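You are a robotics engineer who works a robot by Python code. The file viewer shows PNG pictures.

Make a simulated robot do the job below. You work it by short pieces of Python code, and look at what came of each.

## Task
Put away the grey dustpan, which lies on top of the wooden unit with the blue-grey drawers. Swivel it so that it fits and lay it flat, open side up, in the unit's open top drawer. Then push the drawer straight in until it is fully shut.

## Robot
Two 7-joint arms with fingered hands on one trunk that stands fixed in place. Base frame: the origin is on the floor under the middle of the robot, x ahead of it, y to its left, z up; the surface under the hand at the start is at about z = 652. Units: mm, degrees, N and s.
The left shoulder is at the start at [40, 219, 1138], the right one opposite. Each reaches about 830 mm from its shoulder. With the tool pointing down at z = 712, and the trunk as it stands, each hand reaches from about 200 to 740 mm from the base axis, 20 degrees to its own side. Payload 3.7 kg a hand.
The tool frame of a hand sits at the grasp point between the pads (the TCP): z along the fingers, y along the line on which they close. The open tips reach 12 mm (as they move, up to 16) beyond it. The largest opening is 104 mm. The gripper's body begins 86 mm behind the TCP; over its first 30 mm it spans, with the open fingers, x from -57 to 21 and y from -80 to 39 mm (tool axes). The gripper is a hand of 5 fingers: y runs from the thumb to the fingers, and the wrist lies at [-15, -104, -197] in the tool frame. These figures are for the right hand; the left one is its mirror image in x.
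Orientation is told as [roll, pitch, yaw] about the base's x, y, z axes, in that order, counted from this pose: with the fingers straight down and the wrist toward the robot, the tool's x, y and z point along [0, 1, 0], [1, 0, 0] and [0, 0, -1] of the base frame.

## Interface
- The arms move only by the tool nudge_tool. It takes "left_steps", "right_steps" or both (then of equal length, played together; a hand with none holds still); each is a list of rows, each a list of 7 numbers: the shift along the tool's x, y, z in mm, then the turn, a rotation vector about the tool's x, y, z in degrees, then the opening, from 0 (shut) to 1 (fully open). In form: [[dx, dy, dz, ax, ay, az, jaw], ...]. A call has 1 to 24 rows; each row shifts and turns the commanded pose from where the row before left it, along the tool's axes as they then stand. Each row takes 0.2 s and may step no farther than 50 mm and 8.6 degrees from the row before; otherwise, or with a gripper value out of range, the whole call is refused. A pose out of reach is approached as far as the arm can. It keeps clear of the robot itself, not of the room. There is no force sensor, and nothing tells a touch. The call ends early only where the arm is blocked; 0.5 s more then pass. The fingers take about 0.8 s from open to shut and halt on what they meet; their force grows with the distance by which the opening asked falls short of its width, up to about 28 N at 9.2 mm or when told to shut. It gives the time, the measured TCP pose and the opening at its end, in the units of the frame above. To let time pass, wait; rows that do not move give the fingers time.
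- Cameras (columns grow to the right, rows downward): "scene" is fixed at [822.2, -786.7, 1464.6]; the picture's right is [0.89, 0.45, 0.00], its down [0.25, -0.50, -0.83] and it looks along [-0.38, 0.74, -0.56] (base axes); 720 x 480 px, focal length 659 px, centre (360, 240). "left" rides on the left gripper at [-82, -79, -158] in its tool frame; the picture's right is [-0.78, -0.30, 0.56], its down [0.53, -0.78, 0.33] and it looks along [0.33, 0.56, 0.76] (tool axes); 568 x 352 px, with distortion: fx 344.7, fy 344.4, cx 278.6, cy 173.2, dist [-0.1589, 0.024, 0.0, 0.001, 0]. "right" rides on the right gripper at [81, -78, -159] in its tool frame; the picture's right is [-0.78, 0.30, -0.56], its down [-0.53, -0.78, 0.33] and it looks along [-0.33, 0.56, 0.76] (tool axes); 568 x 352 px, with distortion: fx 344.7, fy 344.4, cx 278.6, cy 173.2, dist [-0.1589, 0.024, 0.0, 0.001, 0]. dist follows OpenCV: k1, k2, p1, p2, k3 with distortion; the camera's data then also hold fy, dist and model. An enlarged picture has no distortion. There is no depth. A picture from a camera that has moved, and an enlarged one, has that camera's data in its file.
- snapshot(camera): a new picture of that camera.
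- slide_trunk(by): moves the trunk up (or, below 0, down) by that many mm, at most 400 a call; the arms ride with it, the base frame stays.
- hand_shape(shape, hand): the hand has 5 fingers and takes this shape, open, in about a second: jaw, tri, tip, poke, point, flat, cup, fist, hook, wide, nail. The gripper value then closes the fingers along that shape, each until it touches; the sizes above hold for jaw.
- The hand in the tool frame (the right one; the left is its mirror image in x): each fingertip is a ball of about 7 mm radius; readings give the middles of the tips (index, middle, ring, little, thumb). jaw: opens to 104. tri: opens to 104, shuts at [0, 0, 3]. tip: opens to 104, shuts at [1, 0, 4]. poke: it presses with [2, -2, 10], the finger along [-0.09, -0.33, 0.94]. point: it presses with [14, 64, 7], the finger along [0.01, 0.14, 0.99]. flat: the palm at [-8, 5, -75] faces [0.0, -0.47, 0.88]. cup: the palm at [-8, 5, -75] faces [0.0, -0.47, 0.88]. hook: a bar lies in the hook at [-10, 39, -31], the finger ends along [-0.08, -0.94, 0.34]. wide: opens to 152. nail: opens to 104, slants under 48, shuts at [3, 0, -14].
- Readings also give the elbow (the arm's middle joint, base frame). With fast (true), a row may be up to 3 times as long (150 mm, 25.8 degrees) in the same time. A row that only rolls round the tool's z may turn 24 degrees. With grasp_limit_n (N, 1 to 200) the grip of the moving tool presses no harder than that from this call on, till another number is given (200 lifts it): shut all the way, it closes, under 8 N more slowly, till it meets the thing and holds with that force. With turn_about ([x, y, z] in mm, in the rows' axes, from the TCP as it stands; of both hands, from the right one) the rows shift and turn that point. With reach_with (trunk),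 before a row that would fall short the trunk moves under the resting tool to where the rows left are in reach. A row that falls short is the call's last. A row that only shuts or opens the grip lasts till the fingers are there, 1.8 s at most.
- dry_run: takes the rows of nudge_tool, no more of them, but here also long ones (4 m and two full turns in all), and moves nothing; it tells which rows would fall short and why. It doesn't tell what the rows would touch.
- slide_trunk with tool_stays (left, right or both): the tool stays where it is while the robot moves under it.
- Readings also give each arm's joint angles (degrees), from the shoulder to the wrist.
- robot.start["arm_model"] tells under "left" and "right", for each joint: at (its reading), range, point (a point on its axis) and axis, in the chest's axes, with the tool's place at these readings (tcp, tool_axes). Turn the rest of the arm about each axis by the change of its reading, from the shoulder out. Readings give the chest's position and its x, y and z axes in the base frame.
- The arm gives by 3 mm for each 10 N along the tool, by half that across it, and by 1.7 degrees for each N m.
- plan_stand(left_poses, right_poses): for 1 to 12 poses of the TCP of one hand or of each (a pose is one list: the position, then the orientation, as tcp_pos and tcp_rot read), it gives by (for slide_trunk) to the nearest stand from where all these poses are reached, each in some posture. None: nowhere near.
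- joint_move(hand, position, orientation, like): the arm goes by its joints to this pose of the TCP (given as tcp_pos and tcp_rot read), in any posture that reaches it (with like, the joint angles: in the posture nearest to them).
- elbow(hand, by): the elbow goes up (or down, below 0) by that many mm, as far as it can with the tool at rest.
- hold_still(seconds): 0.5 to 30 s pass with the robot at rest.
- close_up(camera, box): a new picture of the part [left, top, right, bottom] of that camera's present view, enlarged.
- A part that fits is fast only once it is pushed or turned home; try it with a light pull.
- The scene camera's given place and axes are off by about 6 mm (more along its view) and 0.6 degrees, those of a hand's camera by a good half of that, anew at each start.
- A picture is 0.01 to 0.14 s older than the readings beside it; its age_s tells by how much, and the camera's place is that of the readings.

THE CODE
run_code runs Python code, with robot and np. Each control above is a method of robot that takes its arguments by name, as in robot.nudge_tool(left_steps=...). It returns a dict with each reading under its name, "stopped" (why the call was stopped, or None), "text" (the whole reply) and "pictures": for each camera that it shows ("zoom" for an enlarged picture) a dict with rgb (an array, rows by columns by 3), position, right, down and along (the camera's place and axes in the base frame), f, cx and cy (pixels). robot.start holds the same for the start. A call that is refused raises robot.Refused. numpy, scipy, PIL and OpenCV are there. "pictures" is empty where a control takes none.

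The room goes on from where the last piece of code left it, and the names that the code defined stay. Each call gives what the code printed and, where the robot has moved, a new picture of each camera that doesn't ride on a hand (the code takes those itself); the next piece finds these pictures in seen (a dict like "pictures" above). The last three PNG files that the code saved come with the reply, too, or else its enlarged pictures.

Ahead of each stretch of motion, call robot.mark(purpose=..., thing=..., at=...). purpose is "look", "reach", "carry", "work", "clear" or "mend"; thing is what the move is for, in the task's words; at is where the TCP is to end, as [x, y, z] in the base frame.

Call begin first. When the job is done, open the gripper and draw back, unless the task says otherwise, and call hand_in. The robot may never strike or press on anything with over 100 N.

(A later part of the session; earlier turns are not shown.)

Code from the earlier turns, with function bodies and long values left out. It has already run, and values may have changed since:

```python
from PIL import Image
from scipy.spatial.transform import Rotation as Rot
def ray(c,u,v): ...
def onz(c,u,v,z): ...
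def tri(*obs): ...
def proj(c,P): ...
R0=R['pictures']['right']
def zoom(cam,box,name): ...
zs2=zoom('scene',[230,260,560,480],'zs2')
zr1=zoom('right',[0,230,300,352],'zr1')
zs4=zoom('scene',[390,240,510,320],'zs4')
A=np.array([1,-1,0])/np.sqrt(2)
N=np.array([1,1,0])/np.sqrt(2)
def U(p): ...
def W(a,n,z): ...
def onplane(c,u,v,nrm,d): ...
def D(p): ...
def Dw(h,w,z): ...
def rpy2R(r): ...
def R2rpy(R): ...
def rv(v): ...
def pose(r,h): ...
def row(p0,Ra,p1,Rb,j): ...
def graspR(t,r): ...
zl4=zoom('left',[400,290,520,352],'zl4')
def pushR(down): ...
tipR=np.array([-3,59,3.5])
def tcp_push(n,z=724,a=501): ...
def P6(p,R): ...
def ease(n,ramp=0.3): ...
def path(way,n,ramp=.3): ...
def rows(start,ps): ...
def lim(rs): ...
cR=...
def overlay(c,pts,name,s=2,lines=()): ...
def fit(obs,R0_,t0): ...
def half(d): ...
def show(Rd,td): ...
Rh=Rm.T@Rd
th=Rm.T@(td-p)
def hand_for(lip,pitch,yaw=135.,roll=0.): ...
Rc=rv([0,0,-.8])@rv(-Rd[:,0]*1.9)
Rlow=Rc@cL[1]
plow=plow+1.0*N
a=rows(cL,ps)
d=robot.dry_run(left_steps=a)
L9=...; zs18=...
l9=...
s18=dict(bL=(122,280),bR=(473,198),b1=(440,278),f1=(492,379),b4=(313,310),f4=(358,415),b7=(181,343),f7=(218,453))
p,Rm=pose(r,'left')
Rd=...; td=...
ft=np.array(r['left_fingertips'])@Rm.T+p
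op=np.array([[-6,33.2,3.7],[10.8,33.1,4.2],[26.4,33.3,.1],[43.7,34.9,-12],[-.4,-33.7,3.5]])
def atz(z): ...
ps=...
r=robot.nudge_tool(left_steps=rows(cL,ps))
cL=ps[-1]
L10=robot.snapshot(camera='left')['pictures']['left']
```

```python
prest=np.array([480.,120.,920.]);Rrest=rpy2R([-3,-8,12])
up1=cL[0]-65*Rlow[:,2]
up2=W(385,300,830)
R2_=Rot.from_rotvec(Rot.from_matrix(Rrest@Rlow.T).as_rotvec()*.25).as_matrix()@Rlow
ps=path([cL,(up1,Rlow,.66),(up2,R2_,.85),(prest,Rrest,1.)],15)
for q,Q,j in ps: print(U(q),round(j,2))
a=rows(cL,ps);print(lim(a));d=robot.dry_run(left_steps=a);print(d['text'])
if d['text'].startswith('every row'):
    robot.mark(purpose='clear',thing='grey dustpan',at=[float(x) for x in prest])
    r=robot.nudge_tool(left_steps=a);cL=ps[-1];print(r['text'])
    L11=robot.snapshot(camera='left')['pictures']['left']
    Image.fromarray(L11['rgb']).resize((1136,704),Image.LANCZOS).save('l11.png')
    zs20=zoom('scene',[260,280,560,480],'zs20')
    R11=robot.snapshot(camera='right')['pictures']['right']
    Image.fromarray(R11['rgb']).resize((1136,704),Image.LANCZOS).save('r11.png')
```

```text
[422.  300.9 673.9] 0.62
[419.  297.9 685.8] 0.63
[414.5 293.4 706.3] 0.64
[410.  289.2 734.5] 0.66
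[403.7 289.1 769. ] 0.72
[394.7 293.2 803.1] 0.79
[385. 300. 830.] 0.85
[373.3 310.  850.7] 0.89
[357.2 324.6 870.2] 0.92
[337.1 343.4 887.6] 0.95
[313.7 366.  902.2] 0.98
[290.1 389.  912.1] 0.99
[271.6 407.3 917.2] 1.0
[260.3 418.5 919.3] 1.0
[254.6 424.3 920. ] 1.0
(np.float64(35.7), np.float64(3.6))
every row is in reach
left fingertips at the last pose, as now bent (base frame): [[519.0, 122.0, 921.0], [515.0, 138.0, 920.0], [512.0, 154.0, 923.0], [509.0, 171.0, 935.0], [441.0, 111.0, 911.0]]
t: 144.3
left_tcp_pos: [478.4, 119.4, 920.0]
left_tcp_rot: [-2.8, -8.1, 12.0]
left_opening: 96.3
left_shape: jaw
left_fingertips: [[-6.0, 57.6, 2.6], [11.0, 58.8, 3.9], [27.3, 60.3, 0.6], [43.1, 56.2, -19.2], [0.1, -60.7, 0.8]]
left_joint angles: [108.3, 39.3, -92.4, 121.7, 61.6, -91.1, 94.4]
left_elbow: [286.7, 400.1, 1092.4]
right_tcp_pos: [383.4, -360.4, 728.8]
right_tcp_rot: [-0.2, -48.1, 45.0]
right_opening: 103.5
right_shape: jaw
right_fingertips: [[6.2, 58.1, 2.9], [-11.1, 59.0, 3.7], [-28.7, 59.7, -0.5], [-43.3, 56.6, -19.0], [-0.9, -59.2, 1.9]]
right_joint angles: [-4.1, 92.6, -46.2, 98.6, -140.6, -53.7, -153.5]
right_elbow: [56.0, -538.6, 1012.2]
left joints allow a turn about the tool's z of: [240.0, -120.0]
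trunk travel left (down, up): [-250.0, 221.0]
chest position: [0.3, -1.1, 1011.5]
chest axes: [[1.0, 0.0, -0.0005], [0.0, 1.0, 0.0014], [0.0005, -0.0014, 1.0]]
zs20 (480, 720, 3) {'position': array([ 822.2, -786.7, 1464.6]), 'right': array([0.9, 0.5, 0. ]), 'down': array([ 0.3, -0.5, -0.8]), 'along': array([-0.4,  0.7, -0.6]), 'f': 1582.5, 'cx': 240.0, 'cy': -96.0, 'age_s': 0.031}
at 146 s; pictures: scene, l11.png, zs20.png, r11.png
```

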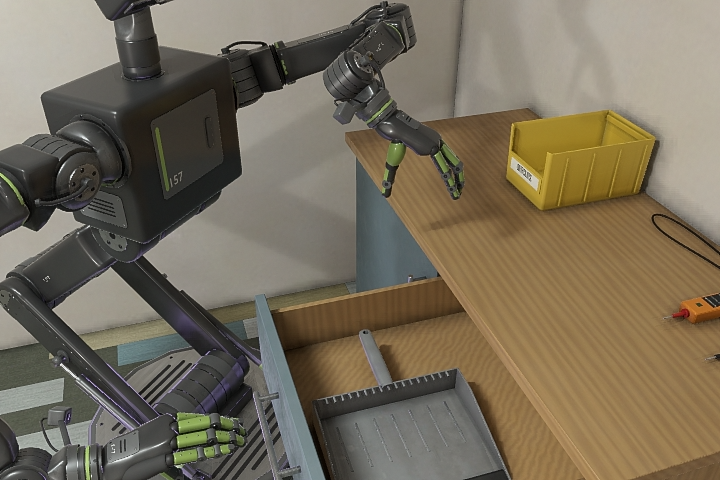

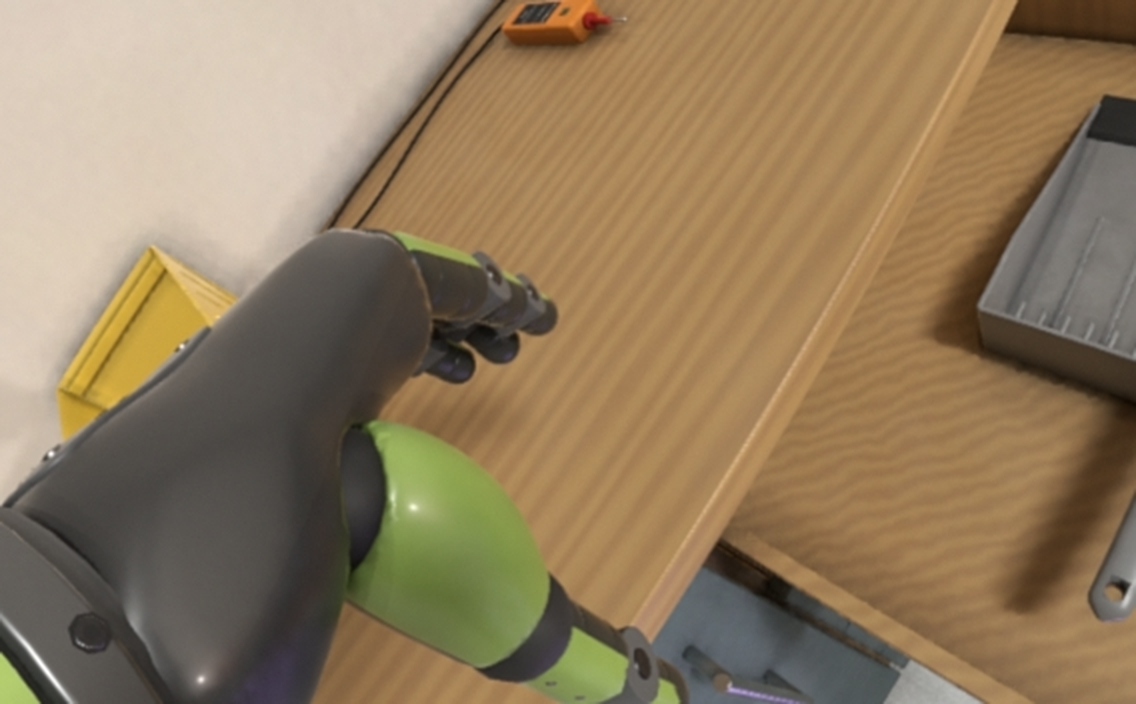

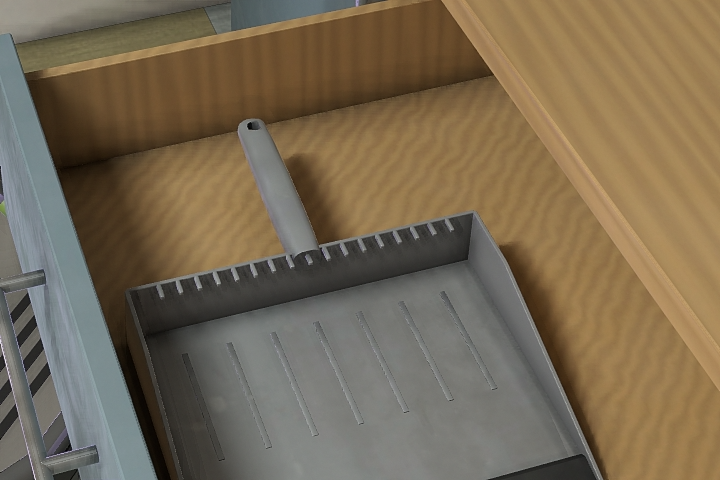

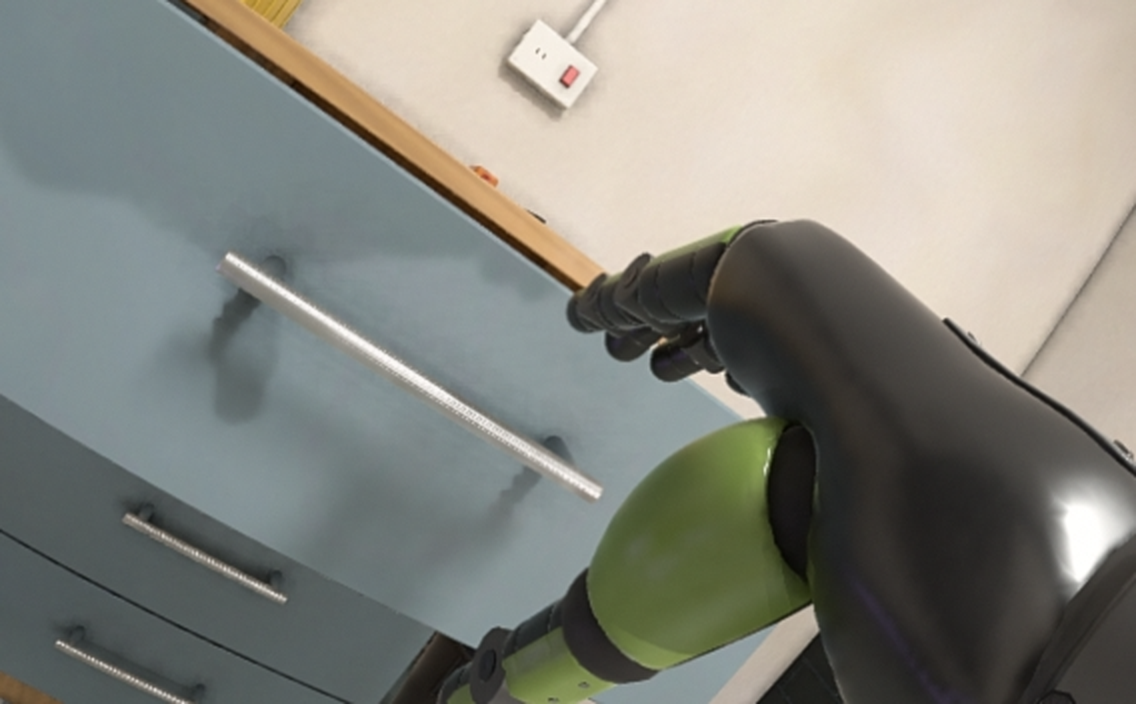

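```python
s20=dict(bL=(125,290),bR=(477,211),b1=(443,292),f1=(494,389),b4=(317,322),f4=(361,424),b7=(184,354),f7=(221,461))
l11=half(dict(bR=(979,306),lipR=(1104,95)))
Rd,td,e=fit([(zs20,s20),(L11,l11)],Rd,td);print(e);show(Rd,td)
print('handle tip',U(tri((zs20,252,123),(L11,1112/2,600/2))[0]))
q,e=tri((zs2,57,290),(R0,73,329),(R11,225/2,260/2));print('bar left end',U(q),e);aL=U(q)[0]
q,e=tri((zr1,377,198),(R11,600/2,491/2));print('bar right end',U(q),e);aR=U(q)[0]
print('post L base',U(tri((zs2,104,296),(R11,274/2,266/2))[0]),'post R base',U(tri((zs2,152,457),(R11,554/2,446/2))[0]))
print('lower bar',U(onplane(R11,125/2,516/2,A,aL)),U(onplane(R11,286/2,598/2,A,aR)))
print('3rd bar',U(onplane(R11,57/2,644/2,A,aL)))
q,e=tri((zs4,218,230),(zl4,190,298),(L11,691/2,655/2));print('door post base',U(q),e)
q,e=tri((zs4,125,215),(L11,722/2,682/2));print('door bar top',U(q),e)
print('edge top',U(onz(L11,770/2,415/2,793)),U(onz(L11,905/2,170/2,793)))
print('panel top edge by right cam',[U(onplane(R11,u/2,v/2,N,124)) for u,v in [(155,0),(400,165),(570,290)]])
print('table edge by right cam',[U(onplane(R11,u/2,v/2,N,450)) for u,v in [(240,0),(490,185),(330,100)]])
```

```text
1.446579659723106
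pan roll,pitch,yaw [  0.4   0.8 134.5]
   lipL [ 588.5 -347.   651.2] unit [661.5 170.8 651.2]
   lipR [ 762.7 -176.1  649.6] unit [663.9 414.8 649.6]
   heelL [ 445.  -197.8  648.3] unit [454.6 174.8 648.3]
   heelR [616.4 -29.8 646.7] unit [456.9 414.8 646.7]
   tip [435.2 -16.  697.6] unit [319.  296.4 697.6]
handle tip [331.4 298.1 705.4]
bar left end [416.1  93.3 709.4] [0.7, 1.0, 0.6]
bar right end [583.8  88.9 712.3] [0.6, 0.6]
post L base [430.9 124.  709.5] post R base [572.  124.1 709.7]
lower bar [416.1 453.2 349. ] [583.8 424.2 370.9]
3rd bar [416.1 490.3 130.2]
door post base [213.4 455.9 698. ] [5.2, 11.7, 12.4]
door bar top [200.  435.4 698.2] [0.7, 0.7]
edge top [321.1 447.  793. ] [462.4 450.9 793. ]
panel top edge by right cam [array([338.6, 124. , 768.3]), array([447.9, 124. , 771.1]), array([534. , 124. , 770.6])]
table edge by right cam [array([270.5, 450. , 798.8]), array([523.4, 450. , 797.5]), array([374.7, 450. , 775.7])]
at 146 s; pictures: none, as the robot has not moved
```

```python
Rq=pushR(37)
c1=tcp_push(88,738,508);c2=tcp_push(111,726,498);c3=tcp_push(459,726,498)
Rm1=Rot.from_rotvec(Rot.from_matrix(Rq@cR[1].T).as_rotvec()*.75).as_matrix()@cR[1]
appr=[((cR[0]*.88+c2*.12),Rot.from_rotvec(Rot.from_matrix(Rq@cR[1].T).as_rotvec()*.12).as_matrix()@cR[1],1.),
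      ((cR[0]*.62+c2*.38),Rot.from_rotvec(Rot.from_matrix(Rq@cR[1].T).as_rotvec()*.4).as_matrix()@cR[1],1.),
      (c1,Rm1,1.),(tcp_push(101,729,500),Rq,1.),(c2,Rq,1.)]
st=np.array([9,11,15,19,22,24,25,25,25,25,25,25,24,22,18,14,10,6,4.]);st=np.cumsum(st)/st.sum()
ps=appr+[(c2+(c3-c2)*s,Rq,1.) for s in st]
for q,Q,j in ps[:7]: print(U(q+Q@tipR))
b=rows(cR,ps);print(len(b),lim(b));d=robot.dry_run(right_steps=b+[]);print(d['text'])
if d['text'].startswith('every row'):
    robot.mark(purpose='work',thing='open top drawer',at=[float(x) for x in c3])
    r=robot.nudge_tool(right_steps=b);cR=ps[-1];print(r['text'])
    p,Rm=pose(r,'right');print('cmd',U(cR[0]),'meas',U(p));print([U(x) for x in np.array(r['right_fingertips'])@Rm.T+p])
    R12=robot.snapshot(camera='right')['pictures']['right']
    Image.fromarray(R12['rgb']).resize((1136,704),Image.LANCZOS).save('r12.png')
    L12=robot.snapshot(camera='left')['pictures']['left']
    Image.fromarray(L12['rgb']).resize((1136,704),Image.LANCZOS).save('l12.png')
    zs21=zoom('scene',[350,240,620,480],'zs21')
```

```text
[526.2  66.1 764.7]
[517.8  79.3 753.4]
[508.   89.  737.2]
[500. 101. 729.]
[498. 111. 726.]
[498. 120. 726.]
[498. 131. 726.]
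24 (np.float64(25.0), np.float64(1.8))
every row is in reach
right fingertips at the last pose, as now bent (base frame): [[669.0, -22.0, 725.0], [682.0, -33.0, 725.0], [692.0, -47.0, 728.0], [691.0, -70.0, 738.0], [623.0, -77.0, 632.0]]
t: 156.4
left_tcp_pos: [478.7, 120.3, 919.5]
left_tcp_rot: [-2.8, -8.1, 12.0]
left_opening: 96.3
left_shape: jaw
left_fingertips: [[-6.0, 57.6, 2.6], [11.0, 58.8, 3.9], [27.3, 60.3, 0.6], [43.1, 56.2, -19.2], [-0.4, -60.5, 2.1]]
left_joint angles: [108.2, 39.3, -92.4, 121.9, 61.5, -91.2, 94.6]
left_elbow: [286.7, 400.1, 1092.4]
right_tcp_pos: [647.6, -52.9, 681.8]
right_tcp_rot: [-0.3, -53.0, 45.3]
right_opening: 103.8
right_shape: jaw
right_fingertips: [[6.2, 58.1, 2.9], [-11.1, 59.0, 3.7], [-28.7, 59.7, -0.5], [-43.3, 56.6, -19.0], [-0.9, -59.2, 1.9]]
right_joint angles: [49.1, 27.9, -72.6, 60.9, -152.9, -23.2, -149.7]
right_elbow: [263.2, -351.1, 827.4]
right joints allow a turn about the tool's z of: [50.0, -90.0]
trunk travel left (down, up): [-250.0, 221.0]
chest position: [0.6, -0.8, 1011.3]
chest axes: [[1.0, -0.0001, -0.0017], [0.0001, 1.0, 0.0004], [0.0017, -0.0004, 1.0]]
cmd [495.  420.7 681. ] meas [495.3 420.5 681.8]
[array([488.9, 457.8, 726.4]), array([506.2, 459. , 726.7]), array([523.8, 456.1, 729.9]), array([538.4, 439.5, 738.6]), array([496.4, 386.4, 633.4])]
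zs21 (480, 720, 3) {'position': array([ 822.2, -786.7, 1464.6]), 'right': array([0.9, 0.5, 0. ]), 'down': array([ 0.3, -0.5, -0.8]), 'along': array([-0.4,  0.7, -0.6]), 'f': 1318.8, 'cx': 110.0, 'cy': 0.0, 'age_s': 0.027}
at 159 s; pictures: scene, r12.png, l12.png, zs21.png
```

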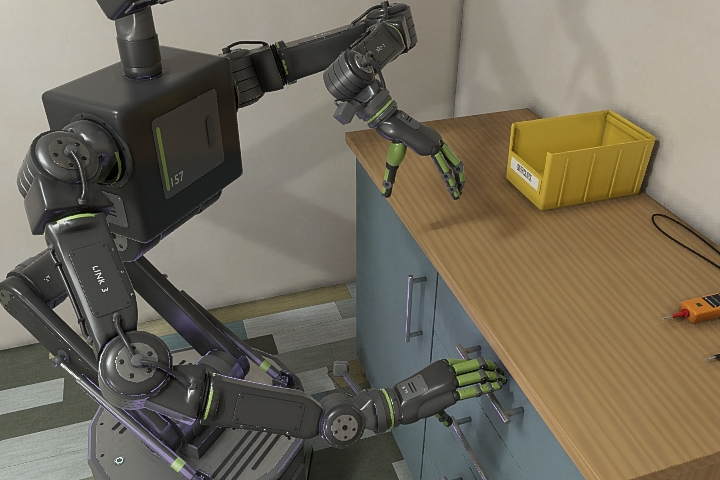

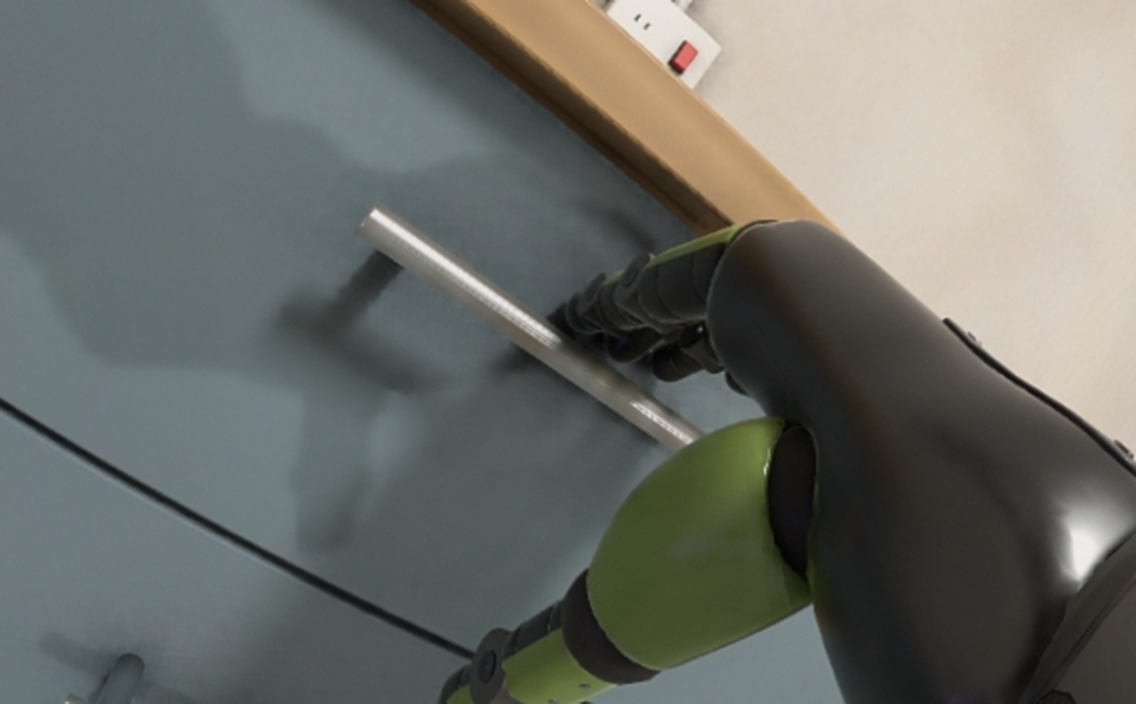

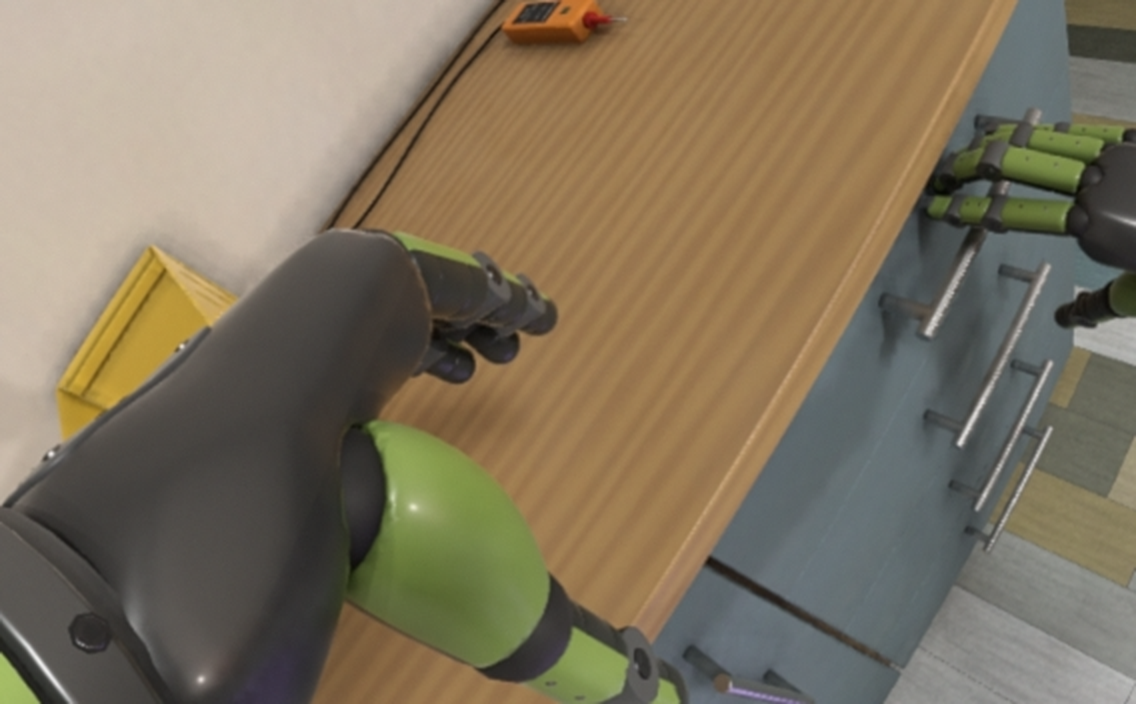

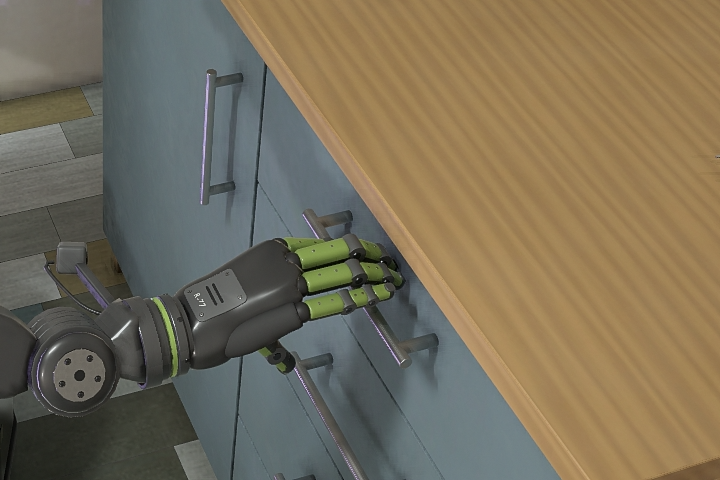

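```python
zs22=zoom('scene',[410,290,500,350],'zs22')
zl7=zoom('left',[345,250,465,345],'zl7')
zr5=zoom('right',[0,170,250,352],'zr5')
```

```text
zs22 (480, 720, 3) {'position': array([ 822.2, -786.7, 1464.6]), 'right': array([0.9, 0.5, 0. ]), 'down': array([ 0.3, -0.5, -0.8]), 'along': array([-0.4,  0.7, -0.6]), 'f': 5275.2, 'cx': -400.0, 'cy': -400.0, 'age_s': 0.046}
zl7 (351, 568, 3) {'position': array([ 396.1,   27.8, 1068.8]), 'right': array([-0. , -0.8, -0.6]), 'down': array([-0.8,  0.4, -0.5]), 'along': array([ 0.6,  0.4, -0.7]), 'f': 1084.2, 'cx': -144.9, 'cy': -245.4, 'age_s': 0.032}
zr5 (351, 568, 3) {'position': array([ 468.2, -117.8,  715.3]), 'right': array([ 0.4, -0.7,  0.6]), 'down': array([ 0.2, -0.5, -0.8]), 'along': array([ 0.9,  0.4, -0. ]), 'f': 549.7, 'cx': 564.5, 'cy': 5.8, 'age_s': 0.037}
at 165 s; pictures: zs22.png, zl7.png, zr5.png
```

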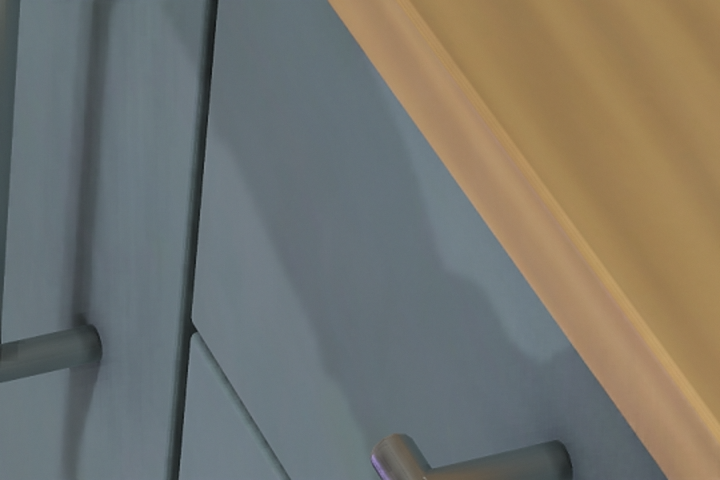

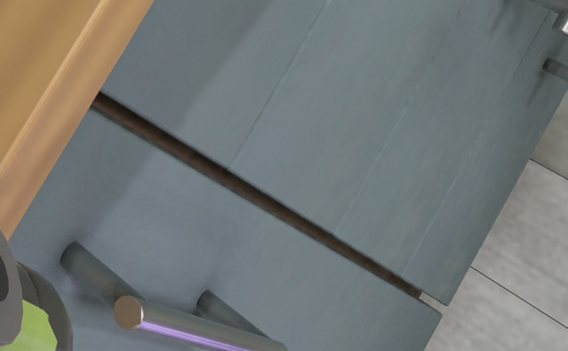

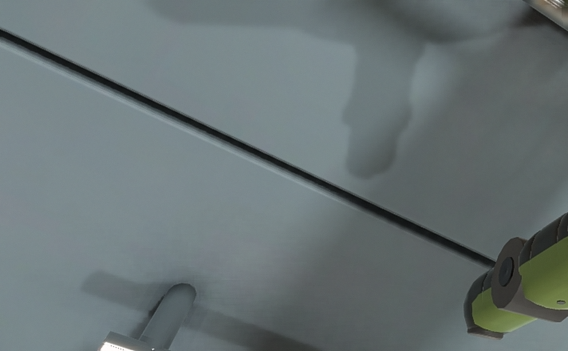

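```python
pend=tcp_push(320,775,510)
ps=path([cR,(tcp_push(436,736,499),Rq,1.),(pend,Rq,1.)],8)
b=rows(cR,ps);print(lim(b));d=robot.dry_run(right_steps=b);print(d['text'])
if d['text'].startswith('every row'):
    robot.mark(purpose='clear',thing='top drawer',at=[float(x) for x in pend])
    r=robot.nudge_tool(right_steps=b);cR=ps[-1];print(r['text'])
    zs23=zoom('scene',[410,290,500,350],'zs23')
    R13=robot.snapshot(camera='right')['pictures']['right']
    Image.fromarray(R13['rgb']).resize((1136,704),Image.LANCZOS).save('r13.png')
    L13=robot.snapshot(camera='left')['pictures']['left']
    Image.fromarray(L13['rgb']).resize((1136,704),Image.LANCZOS).save('l13.png')
```

```text
(np.float64(24.8), np.float64(0.0))
every row is in reach
right fingertips at the last pose, as now bent (base frame): [[579.0, -129.0, 774.0], [592.0, -140.0, 774.0], [602.0, -154.0, 777.0], [601.0, -176.0, 787.0], [533.0, -184.0, 681.0]]
t: 171.4
left_tcp_pos: [478.8, 120.1, 919.5]
left_tcp_rot: [-2.8, -8.0, 12.0]
left_opening: 96.3
left_shape: jaw
left_fingertips: [[-6.0, 57.6, 2.6], [11.0, 58.8, 3.9], [27.3, 60.3, 0.6], [43.1, 56.2, -19.2], [-0.4, -60.5, 2.1]]
left_joint angles: [108.2, 39.3, -92.4, 121.8, 61.5, -91.1, 94.6]
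left_elbow: [285.8, 404.8, 1092.6]
right_tcp_pos: [558.0, -159.3, 730.6]
right_tcp_rot: [-0.2, -52.9, 45.3]
right_opening: 103.8
right_shape: jaw
right_fingertips: [[6.2, 58.1, 2.9], [-11.1, 59.0, 3.7], [-28.7, 59.7, -0.5], [-43.3, 56.6, -19.0], [-0.9, -59.2, 1.9]]
right_joint angles: [40.2, 54.6, -66.4, 90.5, -149.2, -20.6, -150.5]
right_elbow: [175.0, -465.5, 867.1]
right joints allow a turn about the tool's z of: [70.0, -60.0]
trunk travel left (down, up): [-250.0, 221.0]
chest position: [0.3, -1.0, 1011.3]
chest axes: [[1.0, 0.0, -0.0014], [0.0, 1.0, 0.0006], [0.0014, -0.0006, 1.0]]
zs23 (480, 720, 3) {'position': array([ 822.2, -786.7, 1464.6]), 'right': array([0.9, 0.5, 0. ]), 'down': array([ 0.3, -0.5, -0.8]), 'along': array([-0.4,  0.7, -0.6]), 'f': 5275.2, 'cx': -400.0, 'cy': -400.0, 'age_s': 0.026}
at 174 s; pictures: scene, zs23.png, r13.png, l13.png
```

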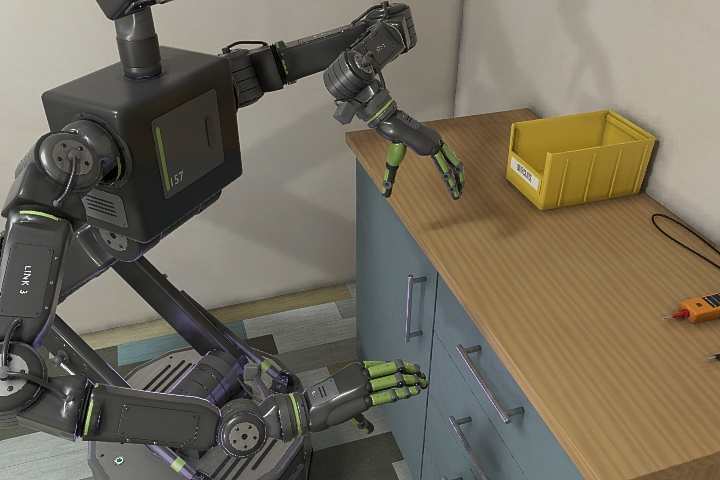

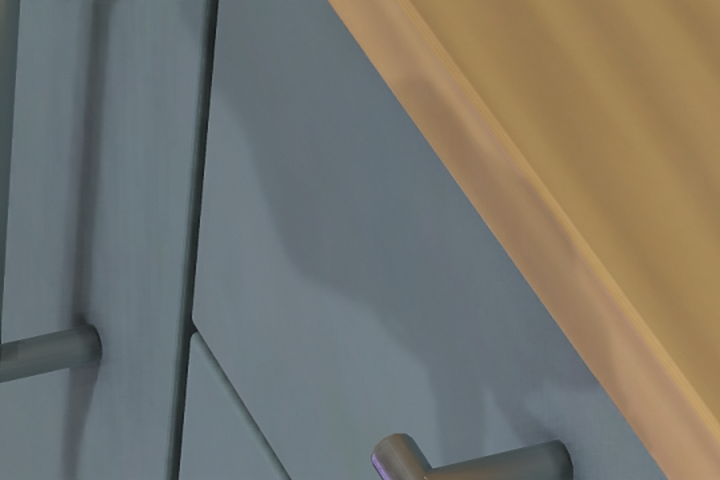

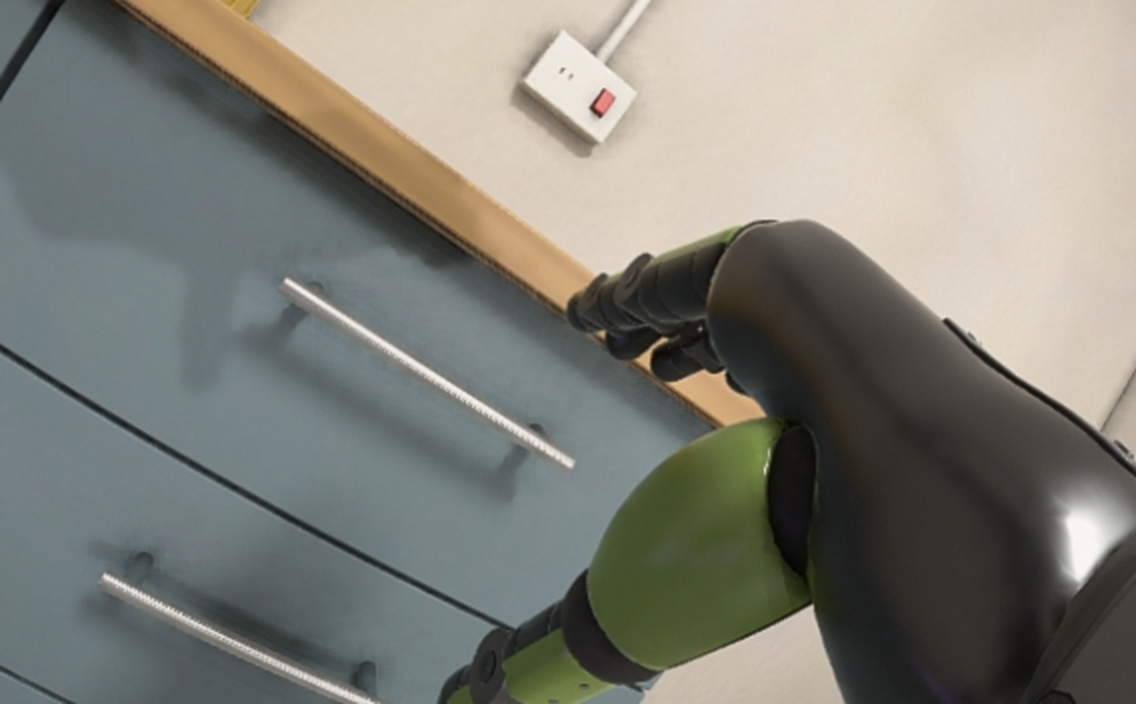

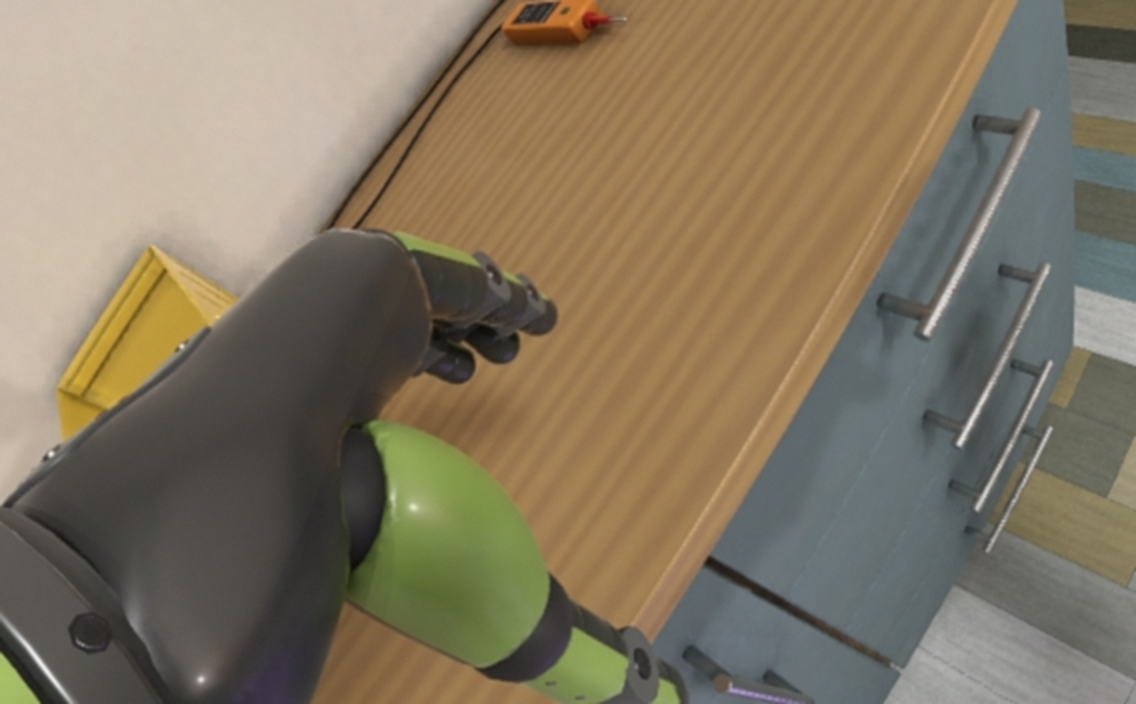

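Request:
hand_in()

```text
Handed in.
```

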